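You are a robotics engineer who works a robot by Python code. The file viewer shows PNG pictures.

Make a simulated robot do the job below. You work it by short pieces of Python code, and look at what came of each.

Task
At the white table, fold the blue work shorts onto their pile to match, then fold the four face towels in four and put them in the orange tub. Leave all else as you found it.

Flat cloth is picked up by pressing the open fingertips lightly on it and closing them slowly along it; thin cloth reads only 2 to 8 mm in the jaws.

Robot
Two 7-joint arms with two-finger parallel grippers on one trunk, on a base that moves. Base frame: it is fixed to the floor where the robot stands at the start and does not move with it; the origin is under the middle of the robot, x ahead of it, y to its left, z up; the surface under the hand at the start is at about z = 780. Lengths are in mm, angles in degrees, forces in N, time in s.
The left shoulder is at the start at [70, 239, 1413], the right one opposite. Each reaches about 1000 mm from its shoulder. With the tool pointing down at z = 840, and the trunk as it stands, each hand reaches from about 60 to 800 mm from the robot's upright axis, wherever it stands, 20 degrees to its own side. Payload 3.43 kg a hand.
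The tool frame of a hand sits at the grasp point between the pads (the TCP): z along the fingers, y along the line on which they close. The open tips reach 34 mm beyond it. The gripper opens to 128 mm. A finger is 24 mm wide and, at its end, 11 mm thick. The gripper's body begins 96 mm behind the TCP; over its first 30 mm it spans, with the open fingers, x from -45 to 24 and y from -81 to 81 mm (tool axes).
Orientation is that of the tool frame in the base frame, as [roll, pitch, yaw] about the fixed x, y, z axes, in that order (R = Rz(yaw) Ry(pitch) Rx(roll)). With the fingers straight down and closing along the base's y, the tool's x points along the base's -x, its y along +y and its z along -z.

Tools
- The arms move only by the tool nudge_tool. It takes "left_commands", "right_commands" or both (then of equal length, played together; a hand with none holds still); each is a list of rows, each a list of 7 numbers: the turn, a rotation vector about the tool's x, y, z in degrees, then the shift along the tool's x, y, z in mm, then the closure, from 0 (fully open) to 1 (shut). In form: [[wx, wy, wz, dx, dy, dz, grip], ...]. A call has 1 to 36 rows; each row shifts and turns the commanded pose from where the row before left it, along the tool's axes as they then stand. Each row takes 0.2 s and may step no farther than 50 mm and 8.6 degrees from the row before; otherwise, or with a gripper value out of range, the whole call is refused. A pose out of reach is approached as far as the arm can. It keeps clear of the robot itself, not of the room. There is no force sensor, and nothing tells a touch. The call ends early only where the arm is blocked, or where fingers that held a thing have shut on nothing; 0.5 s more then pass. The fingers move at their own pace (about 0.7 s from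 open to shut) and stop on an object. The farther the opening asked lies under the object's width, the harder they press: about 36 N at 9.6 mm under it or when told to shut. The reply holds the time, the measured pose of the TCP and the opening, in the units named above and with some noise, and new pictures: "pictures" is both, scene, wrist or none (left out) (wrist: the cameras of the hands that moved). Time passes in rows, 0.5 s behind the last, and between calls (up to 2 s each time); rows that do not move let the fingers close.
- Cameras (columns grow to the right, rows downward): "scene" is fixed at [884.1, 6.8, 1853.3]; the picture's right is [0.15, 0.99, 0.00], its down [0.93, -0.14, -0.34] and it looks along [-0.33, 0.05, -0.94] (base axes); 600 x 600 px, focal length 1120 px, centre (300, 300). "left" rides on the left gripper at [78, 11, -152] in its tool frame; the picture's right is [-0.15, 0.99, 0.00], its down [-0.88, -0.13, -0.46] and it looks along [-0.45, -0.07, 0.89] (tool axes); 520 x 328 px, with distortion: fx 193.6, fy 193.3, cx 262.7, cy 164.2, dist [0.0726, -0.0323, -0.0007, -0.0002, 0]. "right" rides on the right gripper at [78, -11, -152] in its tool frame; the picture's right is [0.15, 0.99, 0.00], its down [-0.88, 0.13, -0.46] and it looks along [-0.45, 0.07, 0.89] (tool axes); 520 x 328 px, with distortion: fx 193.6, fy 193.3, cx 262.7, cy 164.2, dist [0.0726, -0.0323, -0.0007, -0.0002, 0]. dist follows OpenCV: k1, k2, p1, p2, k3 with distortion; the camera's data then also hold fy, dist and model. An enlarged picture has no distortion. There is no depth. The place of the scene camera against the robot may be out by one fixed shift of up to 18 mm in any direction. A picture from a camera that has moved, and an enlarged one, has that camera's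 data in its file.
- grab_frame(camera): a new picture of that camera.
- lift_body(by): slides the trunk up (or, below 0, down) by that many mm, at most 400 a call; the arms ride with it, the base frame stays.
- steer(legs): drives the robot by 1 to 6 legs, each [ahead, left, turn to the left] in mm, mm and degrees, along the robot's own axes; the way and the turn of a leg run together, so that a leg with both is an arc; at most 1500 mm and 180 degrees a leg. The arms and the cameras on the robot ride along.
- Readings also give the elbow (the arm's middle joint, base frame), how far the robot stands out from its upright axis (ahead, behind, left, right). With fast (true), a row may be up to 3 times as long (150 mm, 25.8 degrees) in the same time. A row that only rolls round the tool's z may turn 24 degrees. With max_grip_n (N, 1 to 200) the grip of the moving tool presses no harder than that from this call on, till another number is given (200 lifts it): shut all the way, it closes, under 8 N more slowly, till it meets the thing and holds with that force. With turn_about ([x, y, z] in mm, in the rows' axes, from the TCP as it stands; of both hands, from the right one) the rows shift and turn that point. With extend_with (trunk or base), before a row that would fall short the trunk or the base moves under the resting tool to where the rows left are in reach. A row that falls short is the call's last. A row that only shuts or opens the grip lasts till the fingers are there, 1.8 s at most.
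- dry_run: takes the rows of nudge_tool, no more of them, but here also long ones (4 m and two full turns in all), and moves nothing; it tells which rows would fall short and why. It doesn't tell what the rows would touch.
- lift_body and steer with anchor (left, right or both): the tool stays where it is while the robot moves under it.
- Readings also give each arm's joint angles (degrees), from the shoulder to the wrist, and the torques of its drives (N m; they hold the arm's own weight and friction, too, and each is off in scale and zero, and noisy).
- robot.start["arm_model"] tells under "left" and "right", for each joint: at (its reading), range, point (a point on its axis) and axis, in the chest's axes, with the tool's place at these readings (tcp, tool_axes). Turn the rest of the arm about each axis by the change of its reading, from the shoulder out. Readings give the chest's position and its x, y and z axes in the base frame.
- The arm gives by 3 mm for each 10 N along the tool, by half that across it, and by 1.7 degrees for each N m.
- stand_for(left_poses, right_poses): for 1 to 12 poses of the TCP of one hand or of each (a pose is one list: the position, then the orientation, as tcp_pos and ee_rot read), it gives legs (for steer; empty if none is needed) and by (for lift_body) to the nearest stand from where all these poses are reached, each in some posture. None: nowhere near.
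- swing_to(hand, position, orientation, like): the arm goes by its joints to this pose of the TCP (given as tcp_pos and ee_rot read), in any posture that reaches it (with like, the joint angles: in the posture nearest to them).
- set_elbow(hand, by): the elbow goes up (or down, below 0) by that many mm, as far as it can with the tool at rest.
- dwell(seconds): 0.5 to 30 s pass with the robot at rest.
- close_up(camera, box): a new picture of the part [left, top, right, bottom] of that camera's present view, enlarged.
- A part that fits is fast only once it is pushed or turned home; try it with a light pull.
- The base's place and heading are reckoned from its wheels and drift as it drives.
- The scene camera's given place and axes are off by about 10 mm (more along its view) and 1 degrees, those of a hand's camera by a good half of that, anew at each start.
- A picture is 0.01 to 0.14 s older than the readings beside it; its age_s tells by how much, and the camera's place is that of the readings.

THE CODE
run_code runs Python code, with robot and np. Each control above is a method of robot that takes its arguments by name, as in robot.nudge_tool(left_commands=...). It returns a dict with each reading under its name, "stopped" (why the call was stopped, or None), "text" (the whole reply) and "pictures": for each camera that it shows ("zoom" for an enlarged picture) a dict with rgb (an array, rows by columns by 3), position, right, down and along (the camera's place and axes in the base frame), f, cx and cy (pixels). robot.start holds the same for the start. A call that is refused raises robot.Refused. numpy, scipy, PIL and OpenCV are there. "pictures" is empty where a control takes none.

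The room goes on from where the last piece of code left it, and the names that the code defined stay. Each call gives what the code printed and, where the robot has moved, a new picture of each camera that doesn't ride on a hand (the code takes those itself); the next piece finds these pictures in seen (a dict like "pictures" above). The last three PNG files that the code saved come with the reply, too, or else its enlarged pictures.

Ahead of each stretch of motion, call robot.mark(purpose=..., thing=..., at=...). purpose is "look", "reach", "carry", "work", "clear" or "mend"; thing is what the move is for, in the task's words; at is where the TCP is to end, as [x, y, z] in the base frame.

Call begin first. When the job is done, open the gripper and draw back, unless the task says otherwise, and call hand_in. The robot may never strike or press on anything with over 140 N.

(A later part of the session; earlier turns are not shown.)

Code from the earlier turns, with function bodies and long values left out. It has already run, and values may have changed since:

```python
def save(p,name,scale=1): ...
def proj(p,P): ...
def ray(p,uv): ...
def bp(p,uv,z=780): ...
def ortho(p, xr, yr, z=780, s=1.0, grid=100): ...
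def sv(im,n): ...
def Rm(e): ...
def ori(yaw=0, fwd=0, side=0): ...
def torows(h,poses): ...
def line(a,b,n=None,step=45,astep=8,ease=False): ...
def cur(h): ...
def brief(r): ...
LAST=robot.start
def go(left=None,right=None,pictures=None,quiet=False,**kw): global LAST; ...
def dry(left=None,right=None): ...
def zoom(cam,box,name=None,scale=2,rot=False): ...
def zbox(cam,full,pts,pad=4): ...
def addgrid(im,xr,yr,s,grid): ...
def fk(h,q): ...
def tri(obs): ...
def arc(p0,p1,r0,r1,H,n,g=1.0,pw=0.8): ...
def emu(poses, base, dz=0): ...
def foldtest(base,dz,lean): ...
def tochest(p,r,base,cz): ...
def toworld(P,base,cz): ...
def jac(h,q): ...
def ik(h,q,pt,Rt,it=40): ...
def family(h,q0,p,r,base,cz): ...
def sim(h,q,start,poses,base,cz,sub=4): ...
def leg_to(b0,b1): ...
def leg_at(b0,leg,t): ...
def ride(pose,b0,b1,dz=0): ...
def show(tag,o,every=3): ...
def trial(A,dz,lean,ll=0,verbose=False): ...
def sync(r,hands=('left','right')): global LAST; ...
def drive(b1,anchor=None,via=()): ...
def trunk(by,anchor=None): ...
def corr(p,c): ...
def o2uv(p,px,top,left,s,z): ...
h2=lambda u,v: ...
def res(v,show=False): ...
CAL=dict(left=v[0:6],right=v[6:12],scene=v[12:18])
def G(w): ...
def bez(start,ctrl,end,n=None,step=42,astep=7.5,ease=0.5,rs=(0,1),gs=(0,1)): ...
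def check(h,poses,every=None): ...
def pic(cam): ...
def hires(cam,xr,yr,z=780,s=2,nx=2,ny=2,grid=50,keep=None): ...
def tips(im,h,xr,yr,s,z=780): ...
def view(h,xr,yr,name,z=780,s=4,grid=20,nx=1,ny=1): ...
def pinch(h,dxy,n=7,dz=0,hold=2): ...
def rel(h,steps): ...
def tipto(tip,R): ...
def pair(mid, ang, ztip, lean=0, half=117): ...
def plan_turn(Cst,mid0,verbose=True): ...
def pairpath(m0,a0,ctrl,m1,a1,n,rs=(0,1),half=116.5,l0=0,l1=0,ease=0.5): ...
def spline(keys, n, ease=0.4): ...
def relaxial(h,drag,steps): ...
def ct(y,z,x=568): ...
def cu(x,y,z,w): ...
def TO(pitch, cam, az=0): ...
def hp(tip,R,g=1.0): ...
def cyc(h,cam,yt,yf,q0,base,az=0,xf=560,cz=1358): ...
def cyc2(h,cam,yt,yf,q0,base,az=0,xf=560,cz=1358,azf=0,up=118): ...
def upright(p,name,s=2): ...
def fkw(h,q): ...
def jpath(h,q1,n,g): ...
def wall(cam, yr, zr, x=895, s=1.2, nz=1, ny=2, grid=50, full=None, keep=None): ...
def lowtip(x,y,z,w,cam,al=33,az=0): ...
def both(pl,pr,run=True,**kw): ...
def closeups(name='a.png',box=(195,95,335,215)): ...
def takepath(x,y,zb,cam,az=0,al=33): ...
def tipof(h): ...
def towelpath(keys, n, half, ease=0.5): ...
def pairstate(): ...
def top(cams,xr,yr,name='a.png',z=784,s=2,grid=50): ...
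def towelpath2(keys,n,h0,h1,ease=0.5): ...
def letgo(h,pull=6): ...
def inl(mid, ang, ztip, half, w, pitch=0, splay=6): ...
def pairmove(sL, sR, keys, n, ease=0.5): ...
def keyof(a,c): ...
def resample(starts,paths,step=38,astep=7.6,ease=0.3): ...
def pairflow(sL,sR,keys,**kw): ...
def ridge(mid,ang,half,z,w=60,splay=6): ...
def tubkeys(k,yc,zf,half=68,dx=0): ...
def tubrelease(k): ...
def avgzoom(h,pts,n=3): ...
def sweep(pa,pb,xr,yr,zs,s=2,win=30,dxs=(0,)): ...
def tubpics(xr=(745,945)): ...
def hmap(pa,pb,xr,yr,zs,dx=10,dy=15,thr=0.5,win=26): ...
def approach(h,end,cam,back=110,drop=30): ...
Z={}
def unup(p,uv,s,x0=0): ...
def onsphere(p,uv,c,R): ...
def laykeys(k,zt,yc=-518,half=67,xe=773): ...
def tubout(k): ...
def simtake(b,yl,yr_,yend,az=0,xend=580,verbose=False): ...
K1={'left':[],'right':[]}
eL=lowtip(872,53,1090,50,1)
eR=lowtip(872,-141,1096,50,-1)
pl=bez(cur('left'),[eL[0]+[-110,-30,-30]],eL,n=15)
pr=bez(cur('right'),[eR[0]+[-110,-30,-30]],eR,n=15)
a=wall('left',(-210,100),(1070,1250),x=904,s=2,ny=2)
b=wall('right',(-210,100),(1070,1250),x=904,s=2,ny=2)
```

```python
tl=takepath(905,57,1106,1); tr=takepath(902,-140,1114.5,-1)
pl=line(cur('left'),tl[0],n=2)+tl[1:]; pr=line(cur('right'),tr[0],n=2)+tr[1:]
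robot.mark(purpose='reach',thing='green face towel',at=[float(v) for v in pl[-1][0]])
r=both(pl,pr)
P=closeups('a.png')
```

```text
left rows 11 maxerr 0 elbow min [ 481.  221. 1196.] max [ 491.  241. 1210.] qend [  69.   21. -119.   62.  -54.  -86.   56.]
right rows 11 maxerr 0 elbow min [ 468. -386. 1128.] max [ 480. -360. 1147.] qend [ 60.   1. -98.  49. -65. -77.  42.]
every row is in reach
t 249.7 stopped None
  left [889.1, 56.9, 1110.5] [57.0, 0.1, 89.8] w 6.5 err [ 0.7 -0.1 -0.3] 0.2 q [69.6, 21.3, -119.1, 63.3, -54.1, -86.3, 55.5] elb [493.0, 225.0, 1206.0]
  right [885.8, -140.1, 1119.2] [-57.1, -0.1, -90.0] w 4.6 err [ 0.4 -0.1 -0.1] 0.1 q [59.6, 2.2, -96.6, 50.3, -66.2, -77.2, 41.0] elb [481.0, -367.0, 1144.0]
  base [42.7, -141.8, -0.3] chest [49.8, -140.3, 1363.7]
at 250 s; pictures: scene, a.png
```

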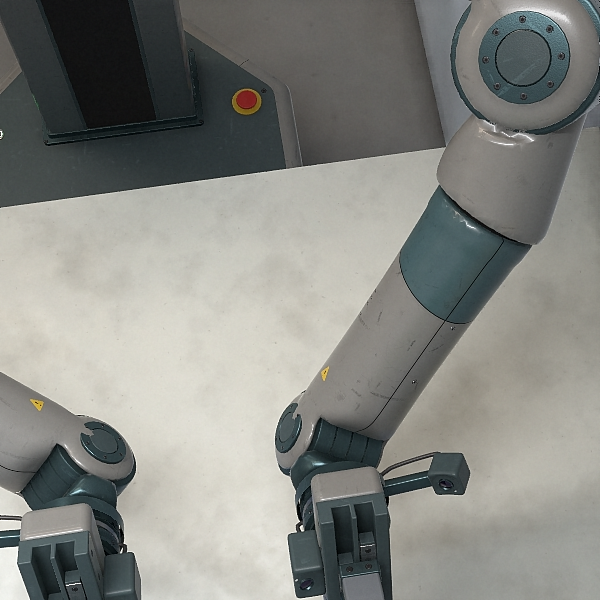

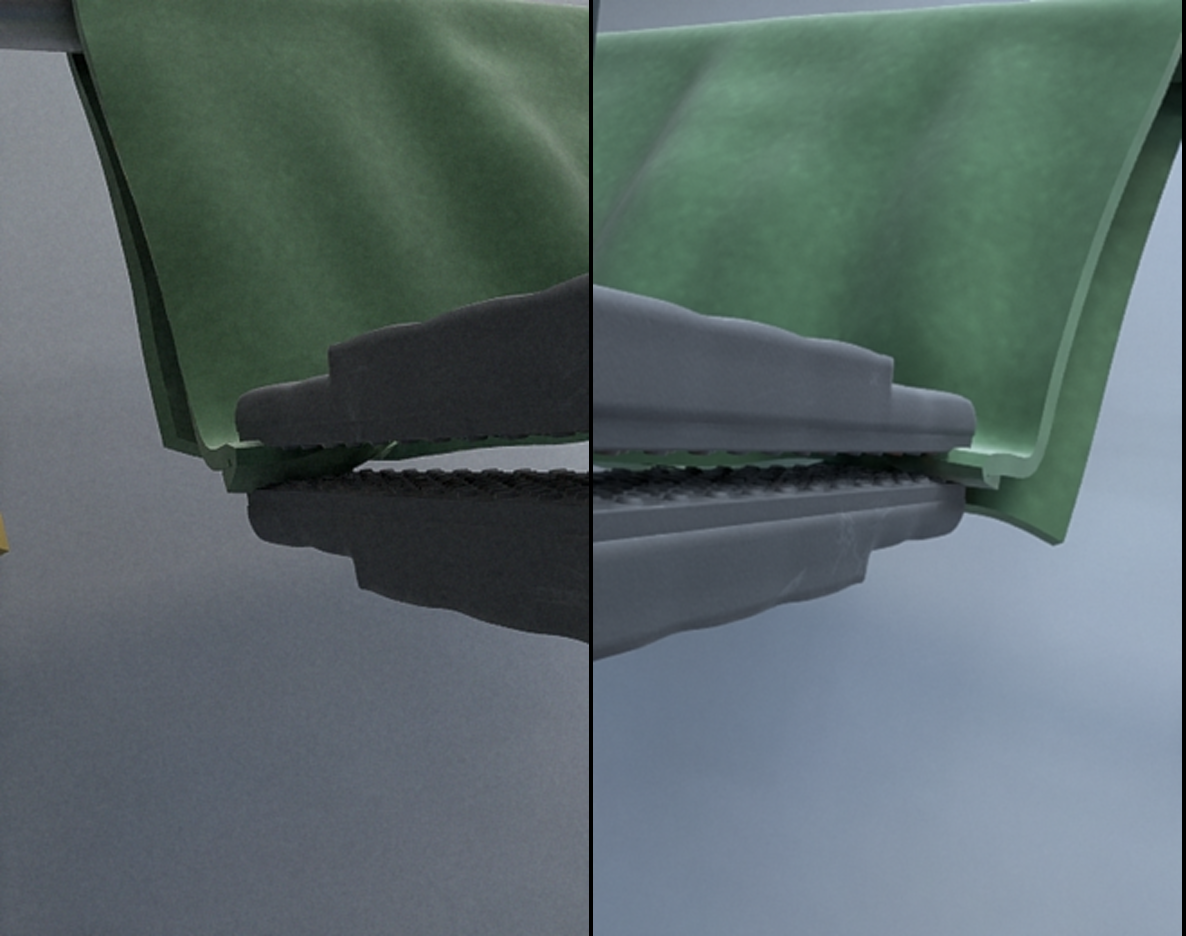

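```python
k0,half=pairstate(); print(k0.round(1),half); y=k0[1]; ye=-138
pl,pr=towelpath([k0,[830,y+(ye-y)*0.1,1150,108,0,0,-7],[730,y+(ye-y)*0.4,1205,80,0,0,-5],[640,y+(ye-y)*0.8,1265,50,0,0,-4],[582,ye,1290,30,0,0,-3]],19,half)
robot.mark(purpose='carry',thing='green face towel',at=[565,ye,1319])
r=both(pl,pr)
def hangpics():
    ims=[]
    for h in('left','right'):
        p=corr(robot.close_up(camera=h,box=[120,70,300,240] if h=='left' else [220,70,400,240])['pictures']['zoom'],CAL[h]); Z[h]=p; ims.append(upright(p,None,1.8))
    H=max(i.shape[0] for i in ims); sv(np.hstack([np.pad(i,((0,H-i.shape[0]),(0,4),(0,0))) for i in ims]),'a.png')
hangpics(); S=pic('scene')
```

```text
[ 9.1550e+02 -4.1500e+01  1.1336e+03  1.2300e+02 -9.0000e-01  9.0000e-01
 -8.5000e+00] 98.51142065770851
left rows 19 maxerr 0 elbow min [ 463.  238. 1212.] max [ 488.  342. 1496.] qend [109.  32. -83. 130.  84. -97.   7.]
right rows 19 maxerr 0 elbow min [ 468. -546. 1142.] max [ 512. -381. 1404.] qend [  93.   26.  -64.  129.   79. -115.    5.]
every row is in reach
t 254.9 stopped None
  left [564.7, -40.3, 1318.1] [149.7, -0.2, 89.7] w 4.3 err [-0.3 -0.8  0.2] 0.5 q [110.5, 32.0, -83.2, 130.6, 84.4, -96.8, 7.7] elb [470.0, 295.0, 1500.0]
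  right [564.5, -237.5, 1320.9] [-149.9, 0.2, -89.9] w 4.1 err [-0.5 -1.  -0. ] 0.2 q [100.4, 28.7, -70.9, 129.6, 81.9, -107.6, 6.5] elb [493.0, -562.0, 1444.0]
  base [42.7, -141.8, -0.3] chest [48.4, -141.3, 1362.5]
at 256 s; pictures: scene, a.png
```

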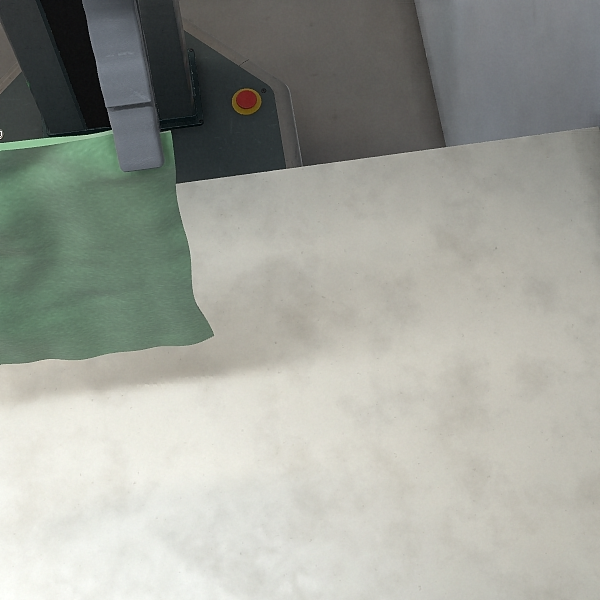

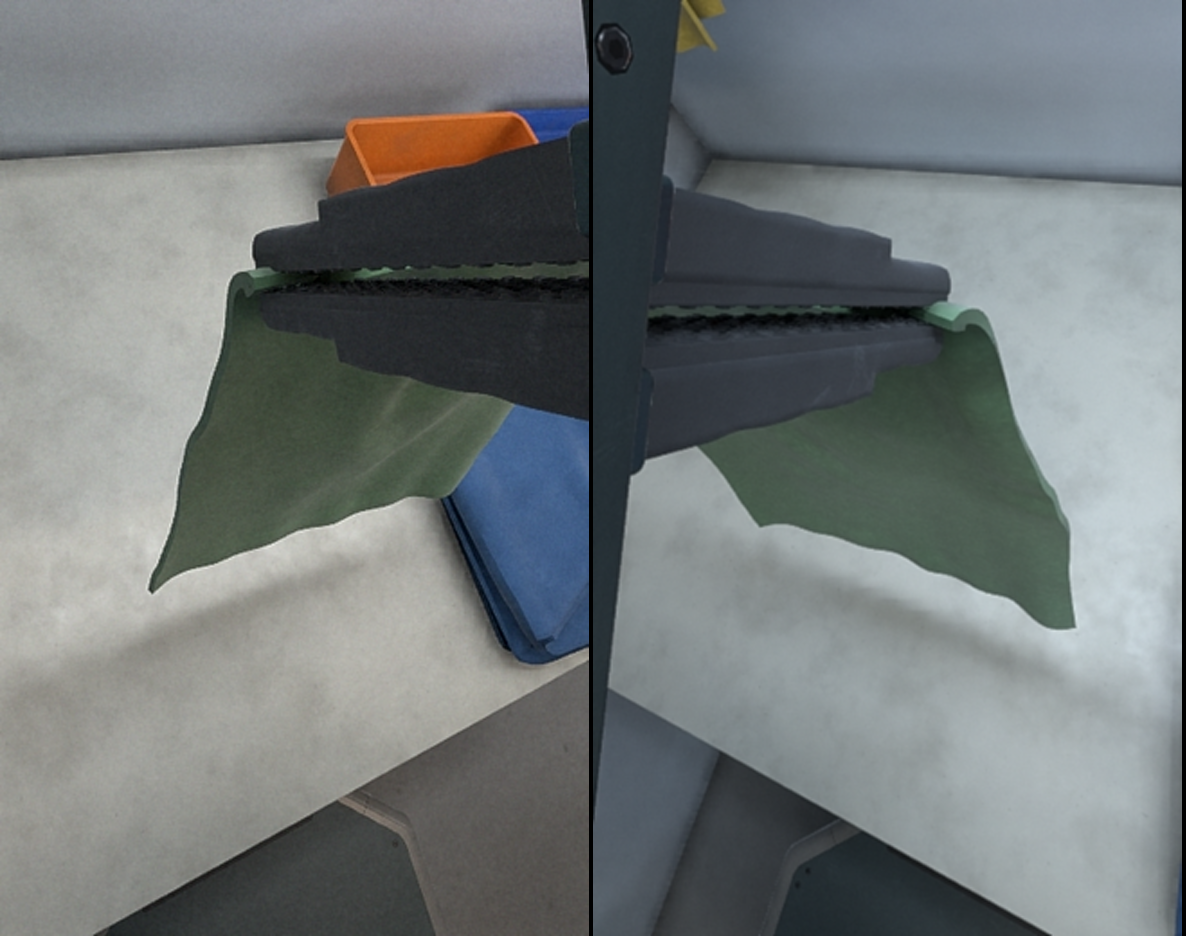

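```python
for a,b in(((152,592),(760,526)),((450,496),(1075,628))):
    X,e=tri([(Z['left'],unup(Z['left'],a,1.8)),(Z['right'],unup(Z['right'],b,1.8,594))]); print(X.round(),e)
print(tipof('left').round(),tipof('right').round())
a=pic('scene')['rgb']; b=pic('scene')['rgb']; sv(np.hstack([S['rgb'][100:420,:300],a[100:420,:300],b[100:420,:300]]),'a.png')
```

```text
[538. -24. 959.] [2.2, 2.2]
[ 537. -268.  949.] [4.4, 4.4]
[ 582.  -39. 1288.] [ 582. -237. 1292.]
at 258 s; pictures: a.png
```

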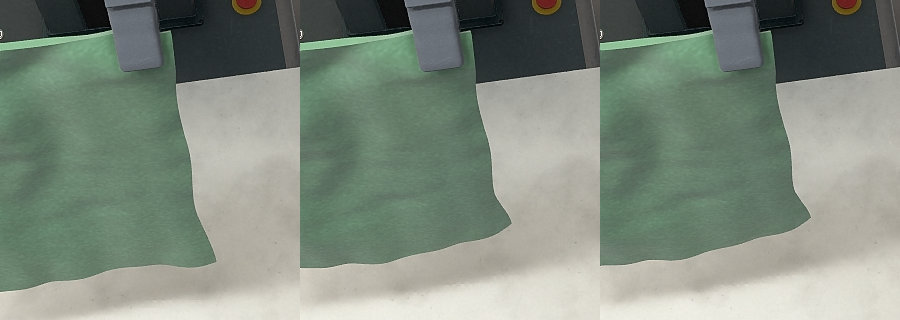

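```python
robot.mark(purpose='work',thing='green face towel (first fold)',at=[712,-140,978])
r=robot.dwell(seconds=2); LAST=r
k0,half=pairstate(); yf=-140
pl,pr=towelpath([k0,[545,-139,1215,24,0,0,0],[533,yf,1138,18,0,0,2],[558,yf,1102,16,0,0,2],[638,yf,1025,16,0,0,2],[721,yf,948,18,0,0,2]],22,half)
r=both(pl,pr)
top(('left','right'),(480,800),(-310,30),'a.png')
```

```text
left rows 22 maxerr 0 elbow min [ 470.  259. 1290.] max [ 503.  296. 1493.] qend [  80.   27. -100.   97.   61.  -72.  -13.]
right rows 22 maxerr 0 elbow min [ 486. -575. 1242.] max [ 498. -542. 1438.] qend [ 72.  26. -89.  96.  56. -79. -18.]
every row is in reach
t 265.9 stopped None
  left [710.8, -41.4, 980.9] [161.9, 0.0, 89.9] w 4.3 err [ 0.3  0.1 -0.4] 0.1 q [80.5, 26.9, -100.5, 97.5, 60.9, -71.9, -12.1] elb [505.0, 261.0, 1292.0]
  right [711.7, -238.6, 978.7] [-161.8, 0.0, -90.1] w 4.1 err [ 1.2 -0.1 -0.6] 0.2 q [78.1, 26.0, -97.2, 96.5, 59.5, -74.0, -13.5] elb [501.0, -542.0, 1277.0]
  base [42.7, -141.8, -0.3] chest [49.5, -141.3, 1363.0]
at 266 s; pictures: scene, a.png
```

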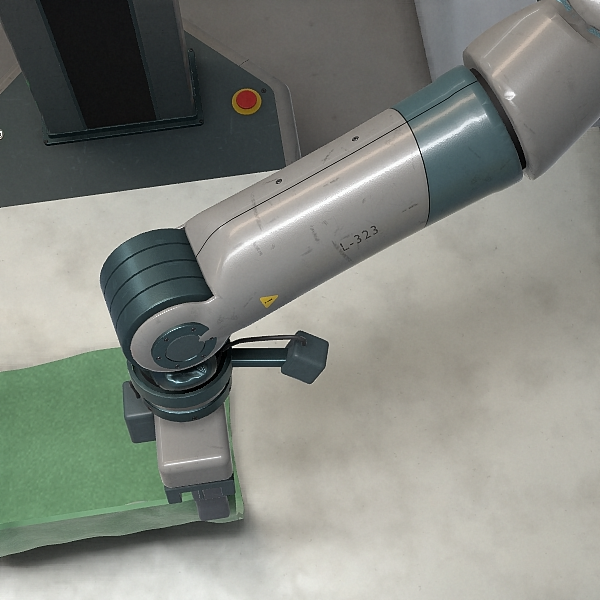

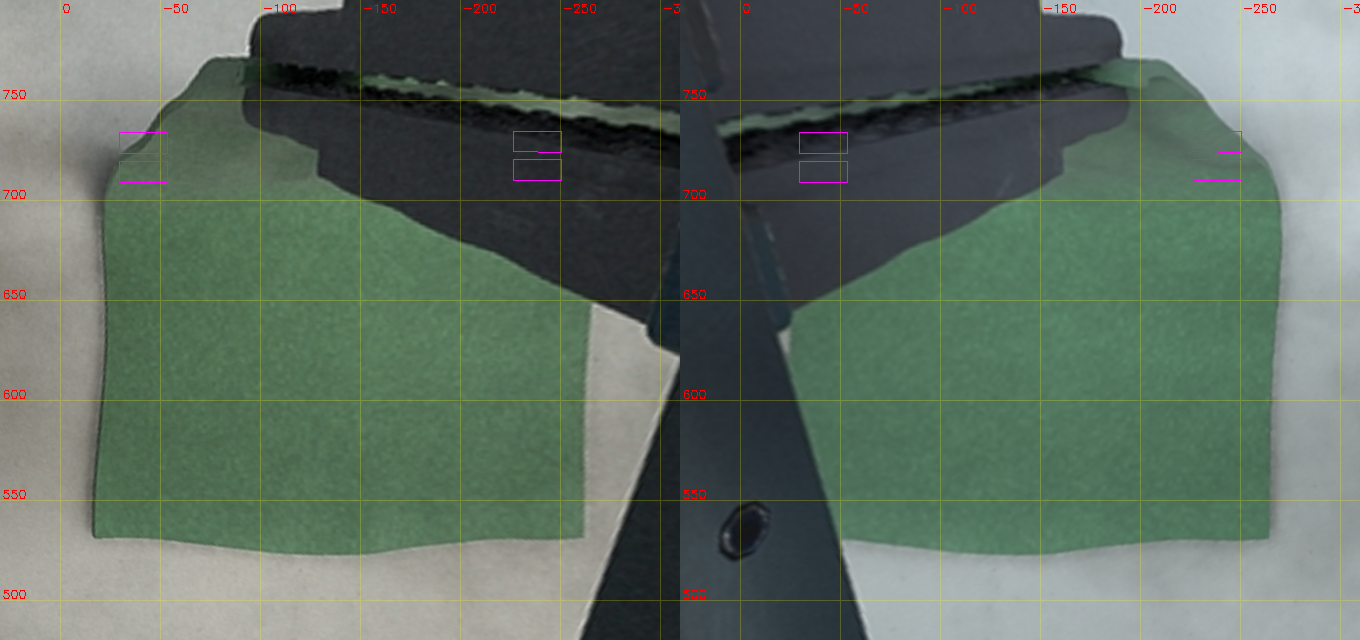

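```python
k0,half=pairstate()
pl,pr=towelpath2([k0,[665,-140,927,27,0,0,1],[604,-140,867,40,0,0,0],[555,-140,803,50,0,0,0]],13,half,103)
robot.mark(purpose='work',thing='green face towel (first fold)',at=[529,-140,825])
r=both(pl,pr)
top(('left','right'),(490,750),(-310,30),'a.png',z=786)
P=closeups('b.png')
```

```text
left rows 13 maxerr 0 elbow min [ 421.  262. 1114.] max [ 500.  285. 1288.] qend [  53.   27. -119.  115.  -10.  -91.   27.]
right rows 13 maxerr 0 elbow min [ 410. -568. 1106.] max [ 495. -547. 1273.] qend [  51.   27. -117.  115.  -10.  -90.   24.]
every row is in reach
t 269.0 stopped None
  left [528.8, -37.6, 824.6] [130.2, 0.3, 89.6] w 4.3 err [-0.2 -0.6 -0.3] 0.5 q [53.4, 26.8, -119.2, 115.9, -9.8, -90.2, 26.3] elb [423.0, 264.0, 1114.0]
  right [529.0, -242.2, 824.5] [-130.3, 0.2, -89.7] w 4.1 err [ 0.   0.8 -0.4] 0.5 q [51.6, 26.8, -116.5, 115.4, -10.3, -89.8, 23.6] elb [412.0, -550.0, 1106.0]
  base [42.7, -141.8, -0.3] chest [47.7, -141.2, 1362.5]
at 269 s; pictures: scene, a.png, b.png
```

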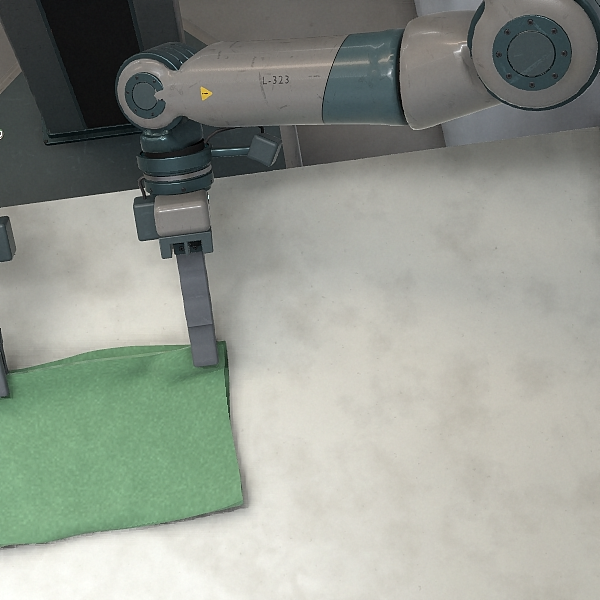

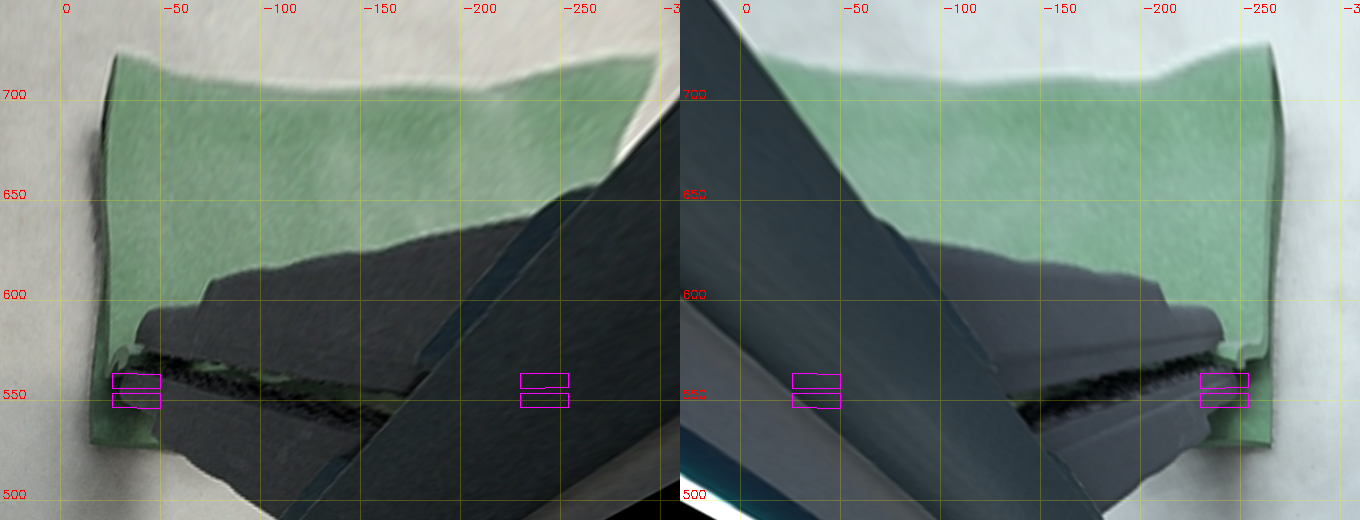

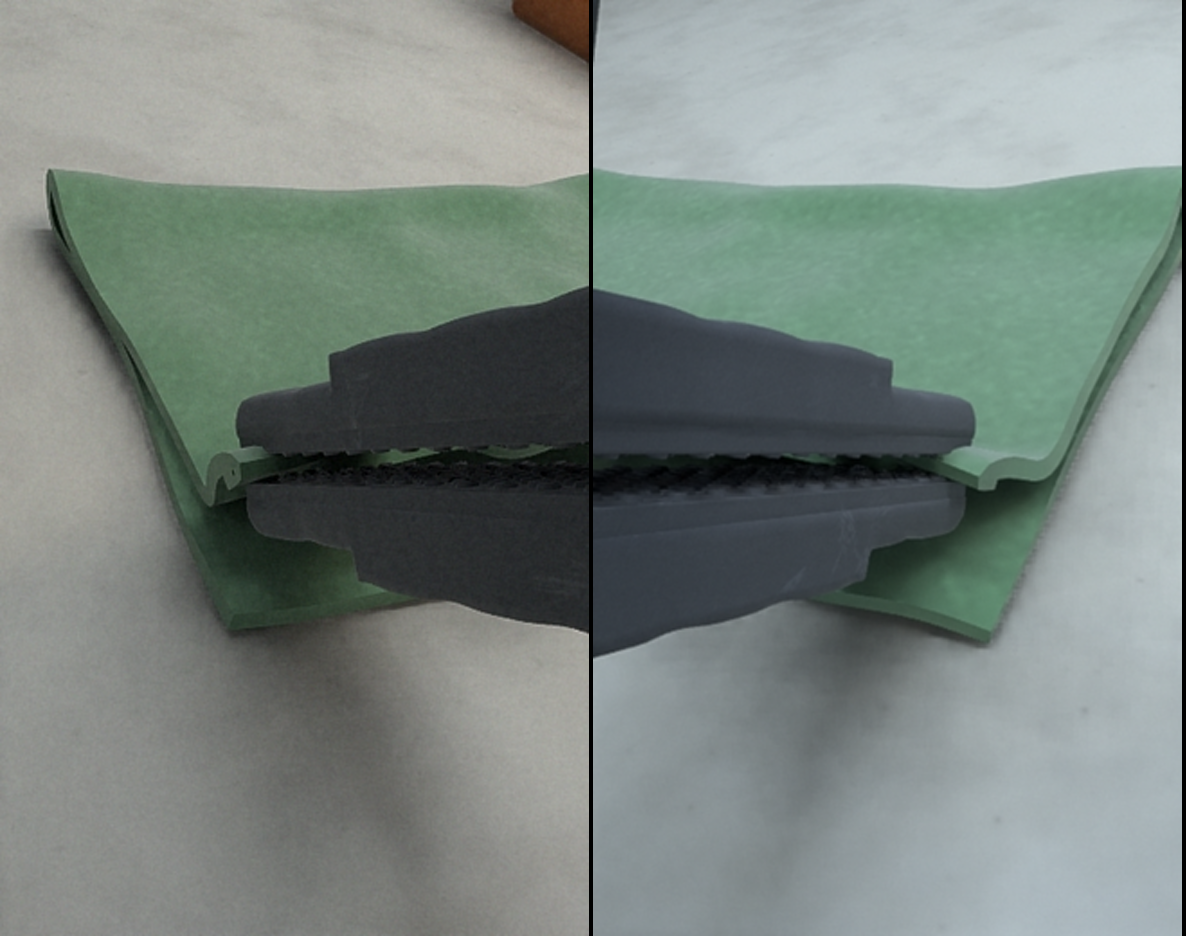

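```python
pl=letgo('left',8); pr=letgo('right',8); k=keyof(pl[-1],pr[-1])
a,c=pairflow(pl[-1],pr[-1],[k,[560,-147,868,-25,90,50,33,1],[600,-146,872,-60,78,60,13,4],[617,-145,830,-90,68,60,0,6]])
robot.mark(purpose='reach',thing='green face towel (second fold)',at=[617,-145,864])
r=both(pl+a,pr+c)
top(('left','right'),(490,750),(-310,30),'a.png',z=786,s=2.5,grid=20)
```

```text
left rows 21 maxerr 0 elbow min [ 414.   67. 1107.] max [ 540.  301. 1394.] qend [  84.   -0. -131.   60.  113.  -55. -126.]
right rows 21 maxerr 0 elbow min [ 366. -551. 1023.] max [ 419. -439. 1108.] qend [  35.   11.  -61.  101.   32. -105.   65.]
every row is in reach
t 273.7 stopped None
  left [689.0, -145.8, 863.6] [-180.0, 6.1, 0.1] w 59.7 err [ 0.4 -0.8 -0.2] 0.1 q [80.1, 2.7, -120.1, 61.0, 102.1, -61.7, -123.3] elb [534.0, 88.0, 1274.0]
  right [545.9, -145.2, 863.0] [179.9, 5.8, 179.9] w 61.0 err [ 0.5 -0.2 -0.8] 0.2 q [48.0, 16.1, -78.3, 101.8, 44.3, -94.6, 78.6] elb [428.0, -471.0, 1087.0]
  base [42.7, -141.8, -0.3] chest [49.3, -142.0, 1363.3]
at 274 s; pictures: scene, a.png
```

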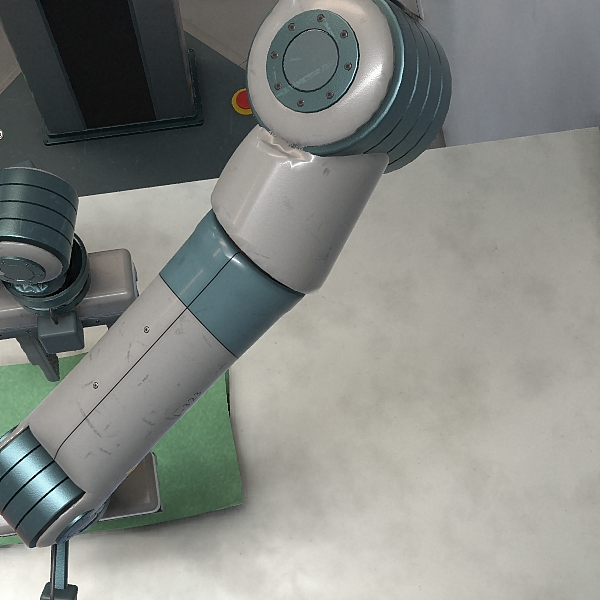

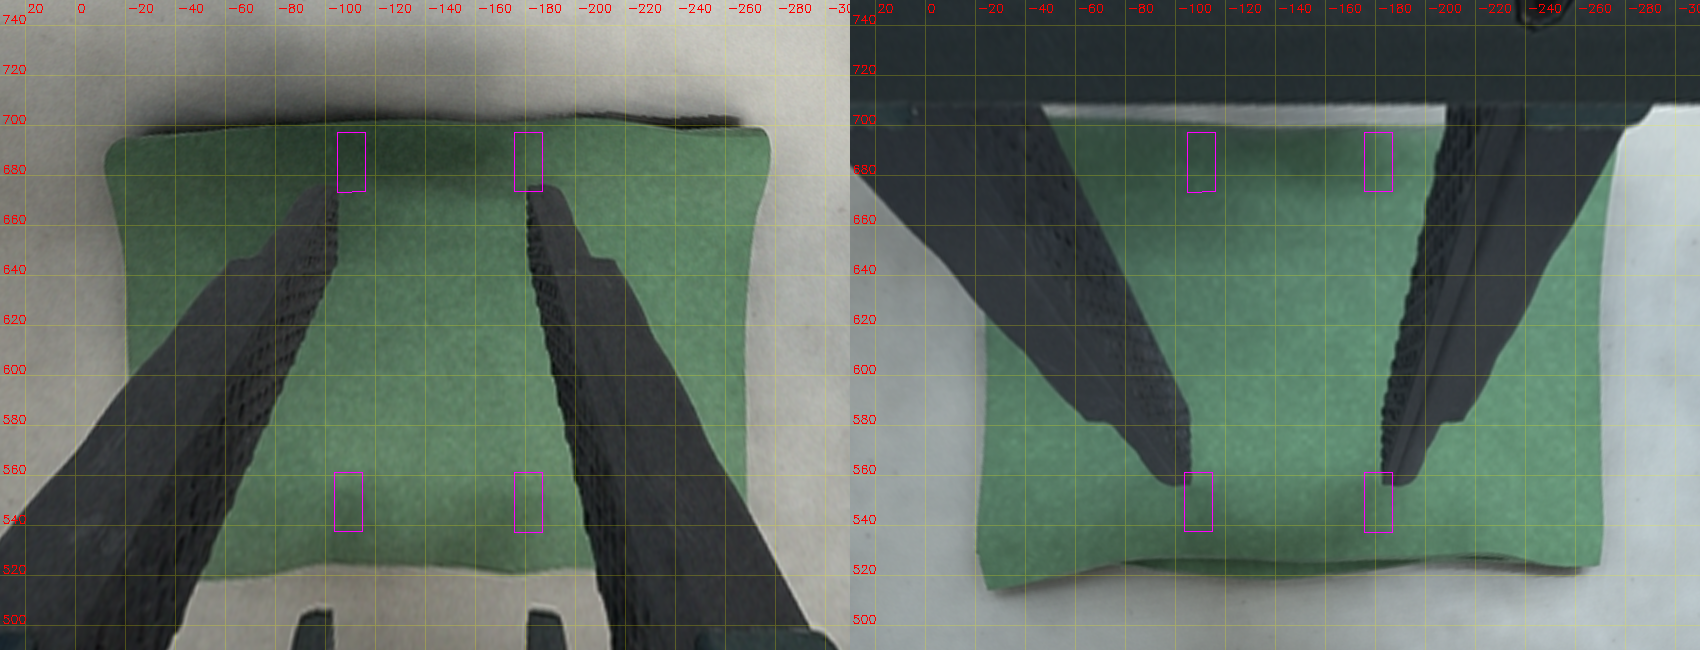

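```python
pl,pr=ridge((613.5,-149),-90,67,784)
robot.mark(purpose='work',thing='green face towel (second fold)',at=[613,-149,818])
r=both(pl,pr)
P=closeups('b.png',box=(150,60,380,260))
```

```text
left rows 15 maxerr 0 elbow min [ 521.   68. 1236.] max [ 529.   81. 1262.] qend [  75.    0. -121.   54.  101.  -60. -127.]
right rows 15 maxerr 0 elbow min [ 411. -472. 1072.] max [ 422. -471. 1083.] qend [ 45.  16. -80.  97.  41. -89.  77.]
every row is in reach
t 288.1 stopped None
  left [684.9, -149.7, 820.5] [179.9, 6.1, -0.1] w 9.2 err [ 0.8 -0.7  2.7] 0.2 q [75.6, 0.4, -120.9, 54.7, 101.7, -59.8, -126.3] elb [525.0, 70.0, 1240.0]
  right [544.9, -149.0, 821.1] [179.9, 6.4, -180.0] w 12.2 err [2.  0.  3.3] 0.4 q [45.8, 16.3, -80.5, 97.7, 41.3, -89.4, 77.0] elb [417.0, -472.0, 1074.0]
  base [42.6, -141.8, -0.3] chest [46.9, -142.0, 1362.3]
at 288 s; pictures: scene, b.png
```

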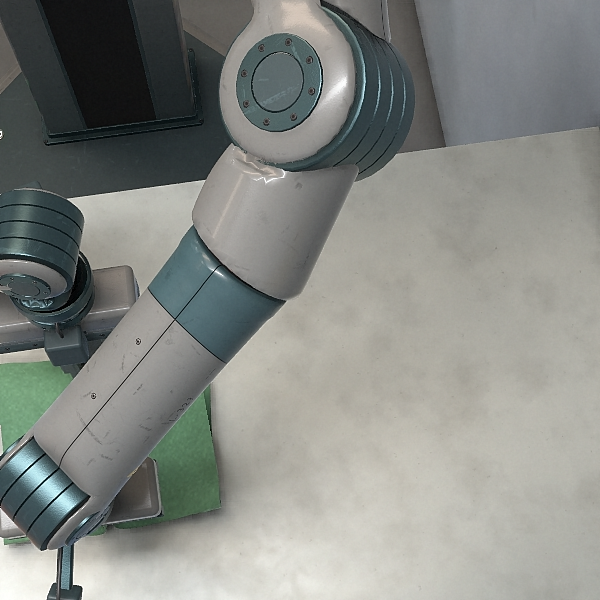

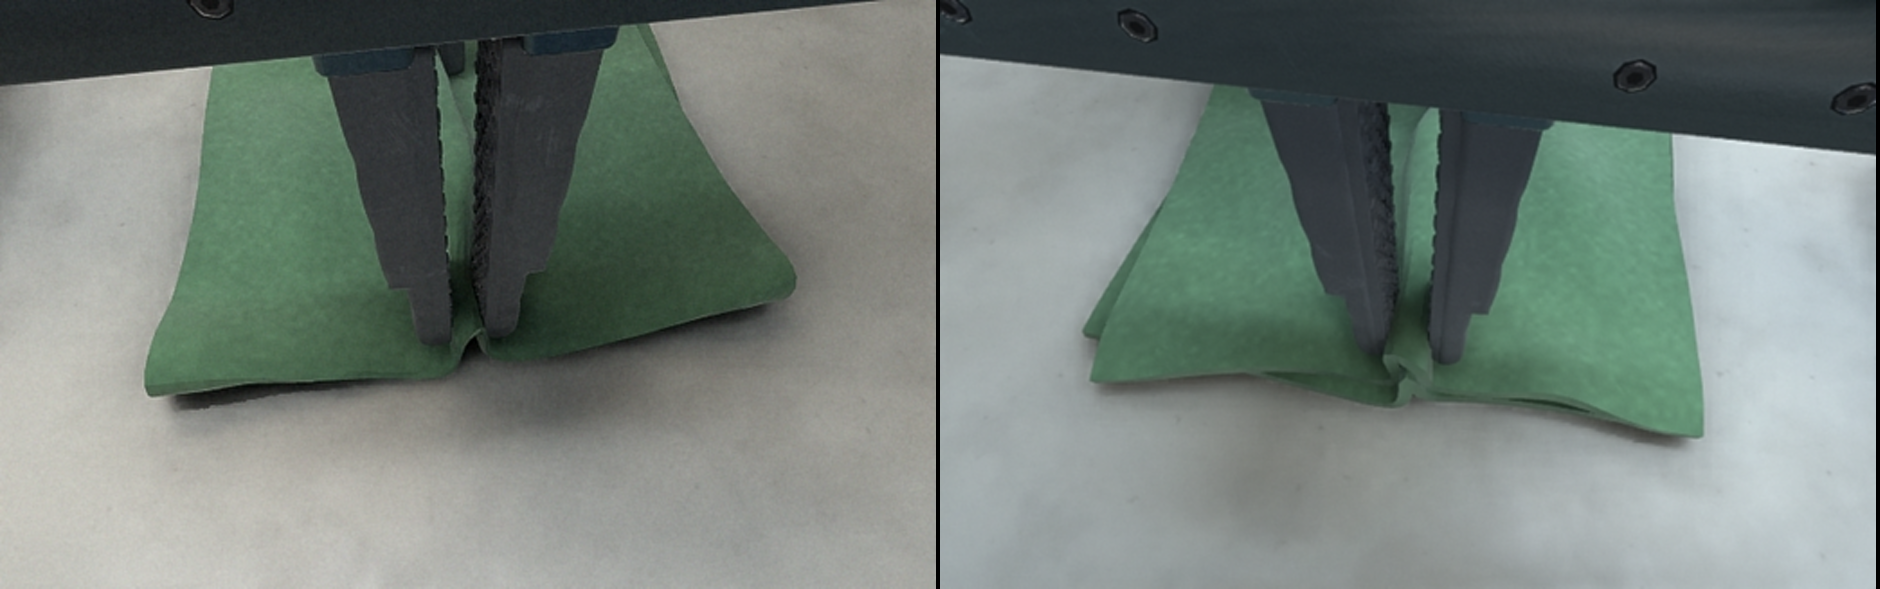

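```python
k=keyof(cur('left'),cur('right')); k[5]=0
pl,pr=pairflow(cur('left'),cur('right'),[k,[614,-149,850,-90,67,0,0,6],[615,-156,910,-75,67,0,2,6],[626,-183,985,-35,67,0,10,6],[642,-206,1020,0,67,0,20,6]])
robot.mark(purpose='carry',thing='green face towel',at=[630,-206,1052])
r=both(pl,pr)
if r and not r['stopped'] and min(LAST['left_width'],LAST['right_width'])>7:
    robot.mark(purpose='carry',thing='green face towel',at=[700,-444,1052])
    drive((112,-380,0))
P=closeups('a.png',box=(130,40,390,280))
top(('left','right'),(720,980),(-660,-380),'b.png',z=828,s=2.5,grid=20)
```

```text
left rows 16 maxerr 0 elbow min [ 522.   78. 1257.] max [ 539.  195. 1459.] qend [ 105.   14. -125.  112.   69.  -53.   16.]
right rows 16 maxerr 0 elbow min [ 420. -625. 1081.] max [ 470. -474. 1264.] qend [ 73.  39. -83. 119.  58. -83. -11.]
every row is in reach
t 292.3 stopped None
  left [631.4, -136.6, 1051.1] [160.0, 5.7, 87.5] w 8.1 err [ 1.  -1.2 -0.7] 0.5 q [103.8, 15.1, -122.0, 112.1, 67.9, -55.9, 14.7] elb [528.0, 181.0, 1446.0]
  right [631.4, -276.6, 1051.2] [-159.9, 5.8, -87.9] w 8.1 err [ 1.  -0.  -0.6] 0.2 q [72.7, 38.7, -82.5, 119.3, 58.0, -83.5, -11.6] elb [450.0, -625.0, 1261.0]
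  base [42.7, -141.8, -0.3] chest [49.1, -142.4, 1362.5]
t 294.8 stopped None
  left [702.8, -377.3, 1050.6] [160.0, 5.6, 87.8] w 8.1 err [0. 0. 0.] 0.0 q [103.8, 15.1, -122.0, 112.1, 67.9, -55.9, 14.7] elb [597.0, -60.0, 1446.0]
  right [703.7, -517.1, 1050.6] [-160.0, 5.9, -87.7] w 8.1 err [0. 0. 0.] 0.0 q [72.7, 38.7, -82.5, 119.3, 58.0, -83.5, -11.5] elb [524.0, -866.0, 1261.0]
  base [113.7, -384.4, 0.0] chest [120.7, -386.2, 1362.4]
at 296 s; pictures: scene, a.png, b.png
```

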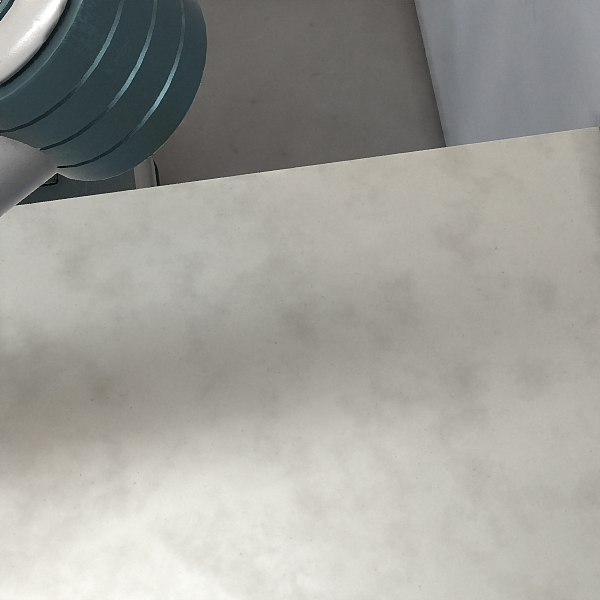

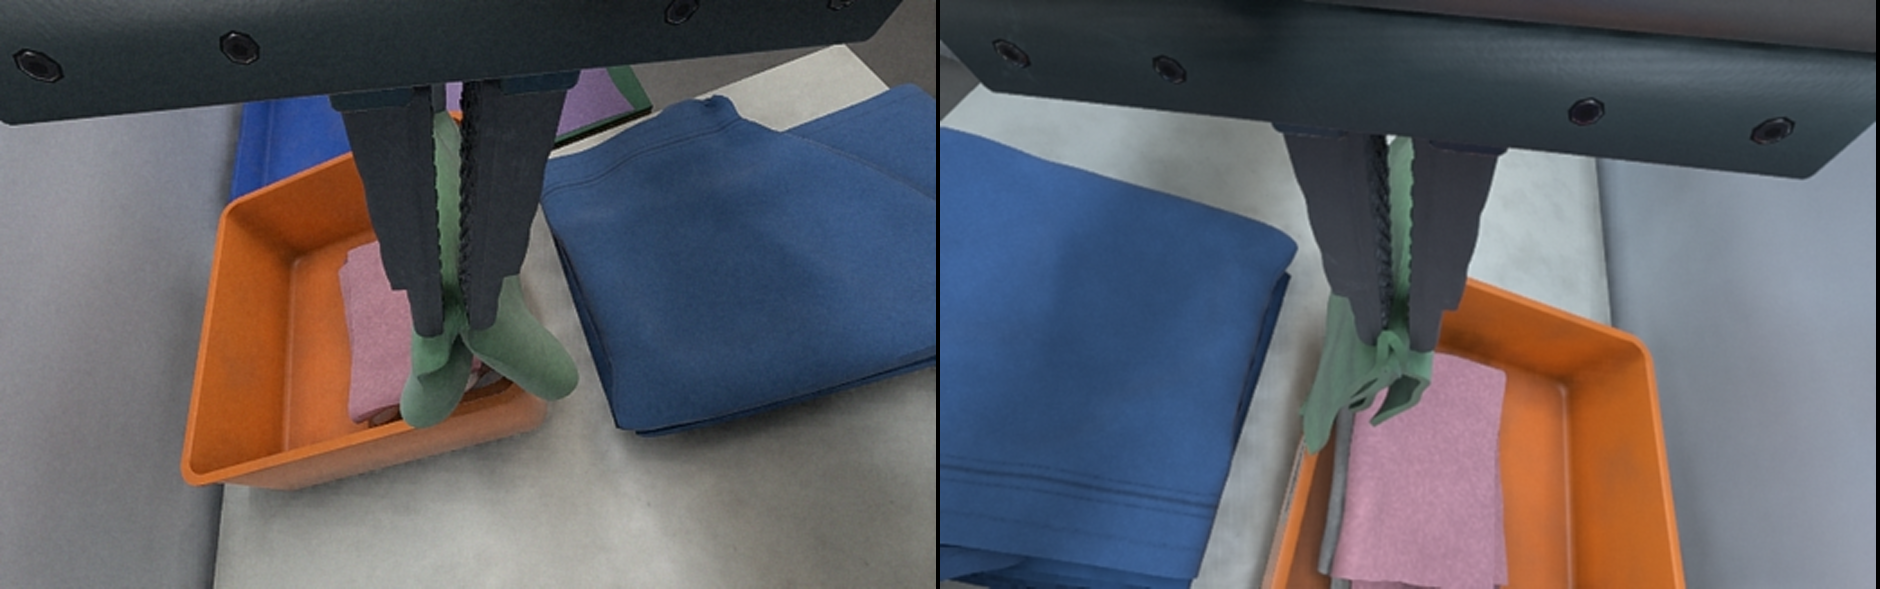

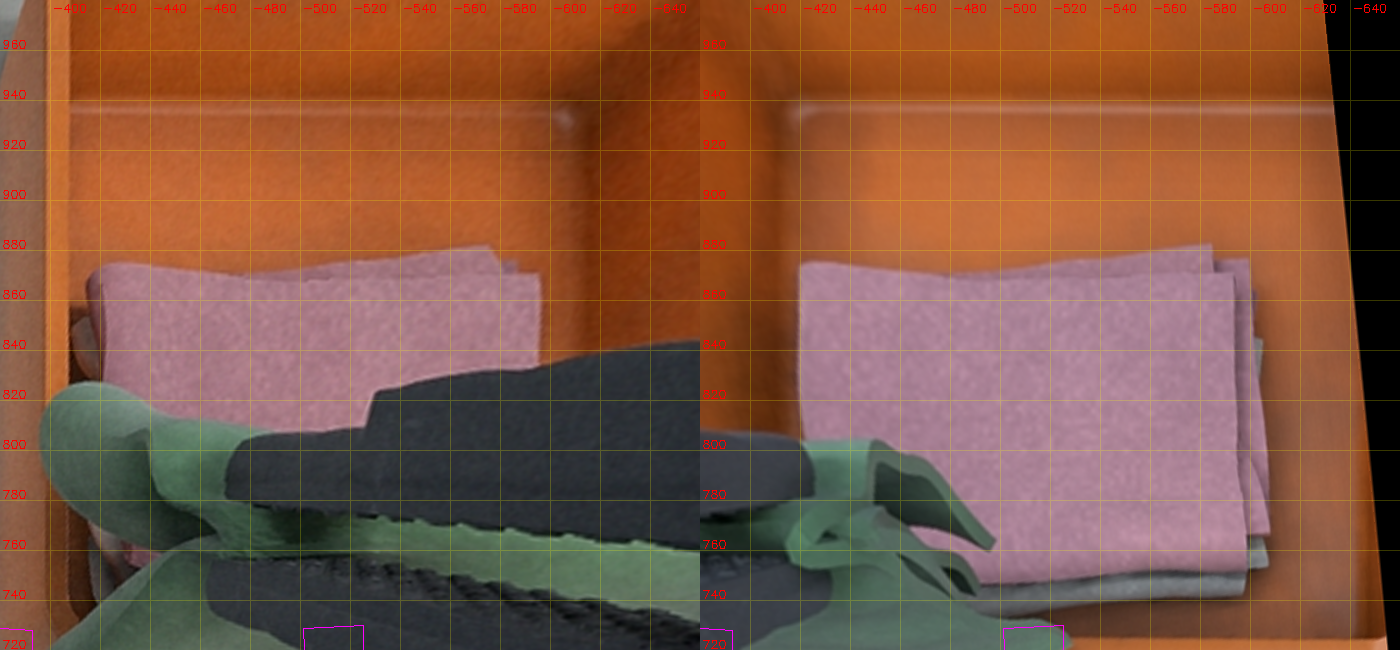

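```python
k=keyof(cur('left'),cur('right')); yc=-515
pl,pr=pairflow(cur('left'),cur('right'),[k,[795,yc+18,1018,0,67,0,29,6],[875,yc+2,994,0,67,0,38,6],[922,yc,953,0,67,0,43,6]],step=32)
robot.mark(purpose='carry',thing='green face towel',at=[899,yc,978])
r=both(pl,pr)
P=closeups('b.png',box=(130,40,390,280))
```

```text
left rows 8 maxerr 0 elbow min [ 599. -167. 1337.] max [ 611.  -78. 1440.] qend [  89.    1. -126.   74.   45.  -47.   15.]
right rows 8 maxerr 0 elbow min [ 502. -891. 1212.] max [ 514. -856. 1263.] qend [ 65.  37. -83.  90.  33. -53. -24.]
every row is in reach
t 298.5 stopped None
  left [897.9, -444.1, 978.0] [137.3, 4.6, 85.8] w 8.1 err [-1.   0.3  0.3] 0.5 q [89.3, 1.3, -125.3, 75.2, 44.4, -47.6, 14.8] elb [613.0, -161.0, 1339.0]
  right [897.9, -583.5, 978.5] [-137.1, 4.5, -85.8] w 7.8 err [-1.   2.1  0.8] 0.3 q [64.8, 37.3, -83.1, 90.8, 33.2, -54.2, -24.2] elb [512.0, -857.0, 1214.0]
  base [113.7, -384.3, 0.0] chest [120.8, -385.4, 1363.1]
at 299 s; pictures: scene, b.png
```

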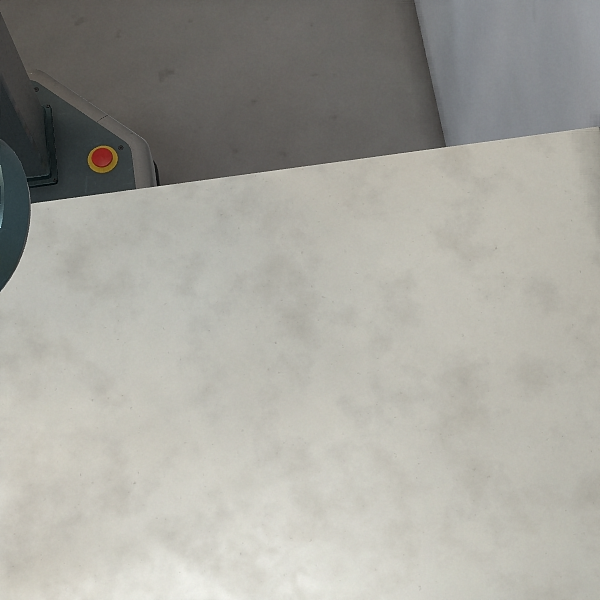

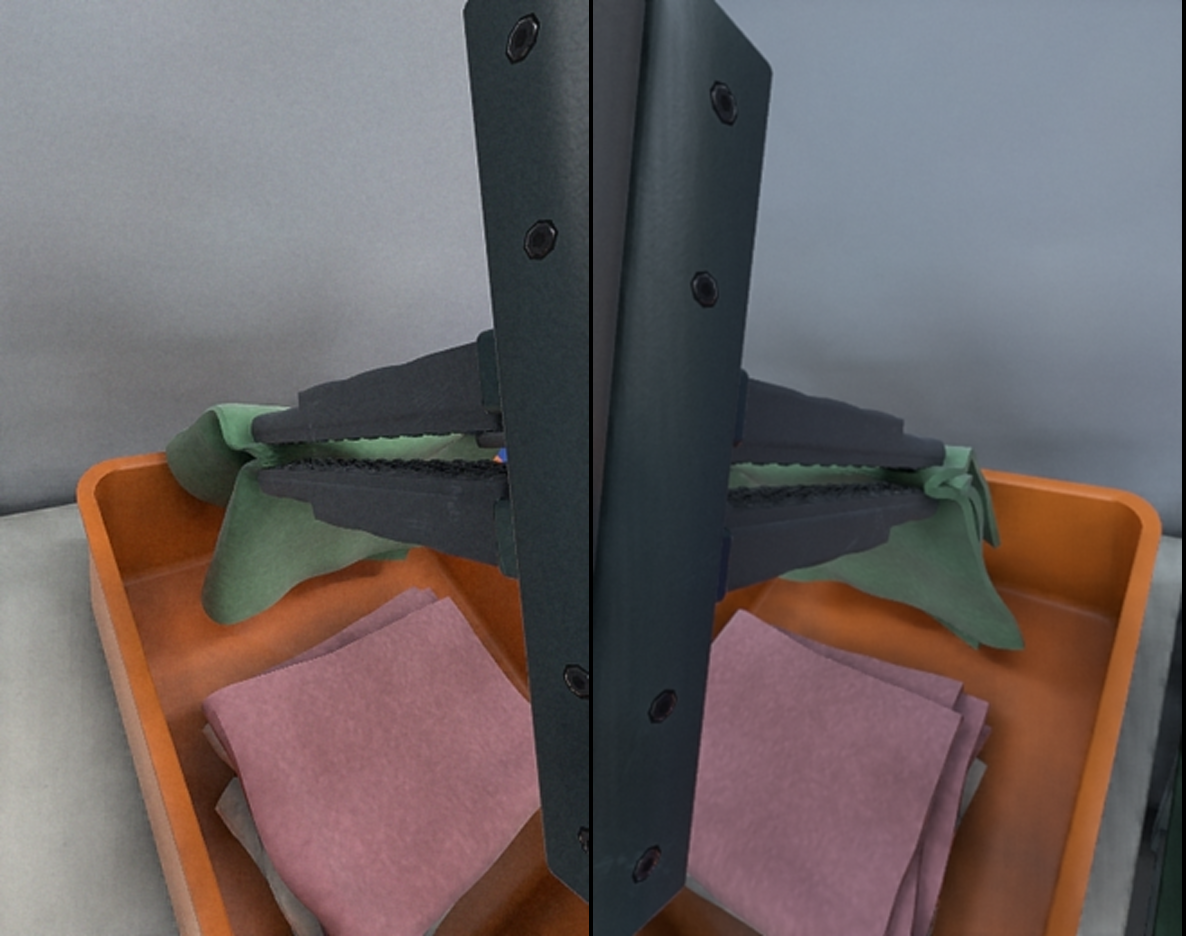

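```python
k=keyof(cur('left'),cur('right'))
pl,pr=pairflow(cur('left'),cur('right'),laykeys(k,828,yc=-515,xe=774),step=20)
robot.mark(purpose='carry',thing='green face towel',at=[770,-515,879])
r=both(pl,pr)
tubpics((735,910))
top(('left','right'),(720,960),(-660,-380),'b.png',z=845,s=2.5,grid=20)
hmap(Z['left'],Z['right'],(780,890),(-630,-410),np.arange(820,875,1.))
```

```text
left rows 9 maxerr 0 elbow min [ 604. -166. 1287.] max [ 610. -159. 1331.] qend [  82.    1. -121.   69.   88.  -50.  -18.]
right rows 9 maxerr 0 elbow min [ 503. -865. 1203.] max [ 512. -846. 1213.] qend [ 64.  36. -87.  86.  68. -67. -38.]
every row is in reach
t 301.5 stopped None
  left [769.8, -444.0, 879.6] [172.6, 6.1, 89.2] w 7.8 err [-0.1  0.4  1. ] 0.4 q [81.0, 2.8, -117.7, 71.1, 83.7, -52.3, -16.4] elb [606.0, -152.0, 1281.0]
  right [770.0, -583.7, 879.5] [-172.3, 6.0, -89.0] w 7.6 err [0.1 1.9 0.9] 0.7 q [63.4, 36.0, -86.2, 87.1, 66.1, -67.7, -37.0] elb [512.0, -848.0, 1201.0]
  base [113.7, -384.3, 0.0] chest [120.4, -385.2, 1362.8]
    -430 -445 -460 -475 -490 -505 -520 -535 -550 -565 -580 -595 -610
880    .    .    .  822  829  826  827  825  828  830  833    .    .
870    .    .  839  846  846  841  842  846  844  845  851  845    .
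860  825    .  838  858  862  862  860  861  868  850  847  852    .
850  842    .    .  848  863  874  867  872  849  850    .  851    .
840  824    .    .  847  848  849  850  850  849  849    .  851  837
830  822    .    .  847  848  849  849  849  849  848  851  850  837
820  822  820    .    .  847    .  829    .    .    .    .  848    .
810  820  823  822    .  844  821  843    .    .    .    .    .    .
800    .    .    .    .  834  822  841  829    .    .    .    .    .
790    .    .    .    .    .    .    .    .    .    .    .    .    .
at 302 s; pictures: scene, a.png, b.png
```

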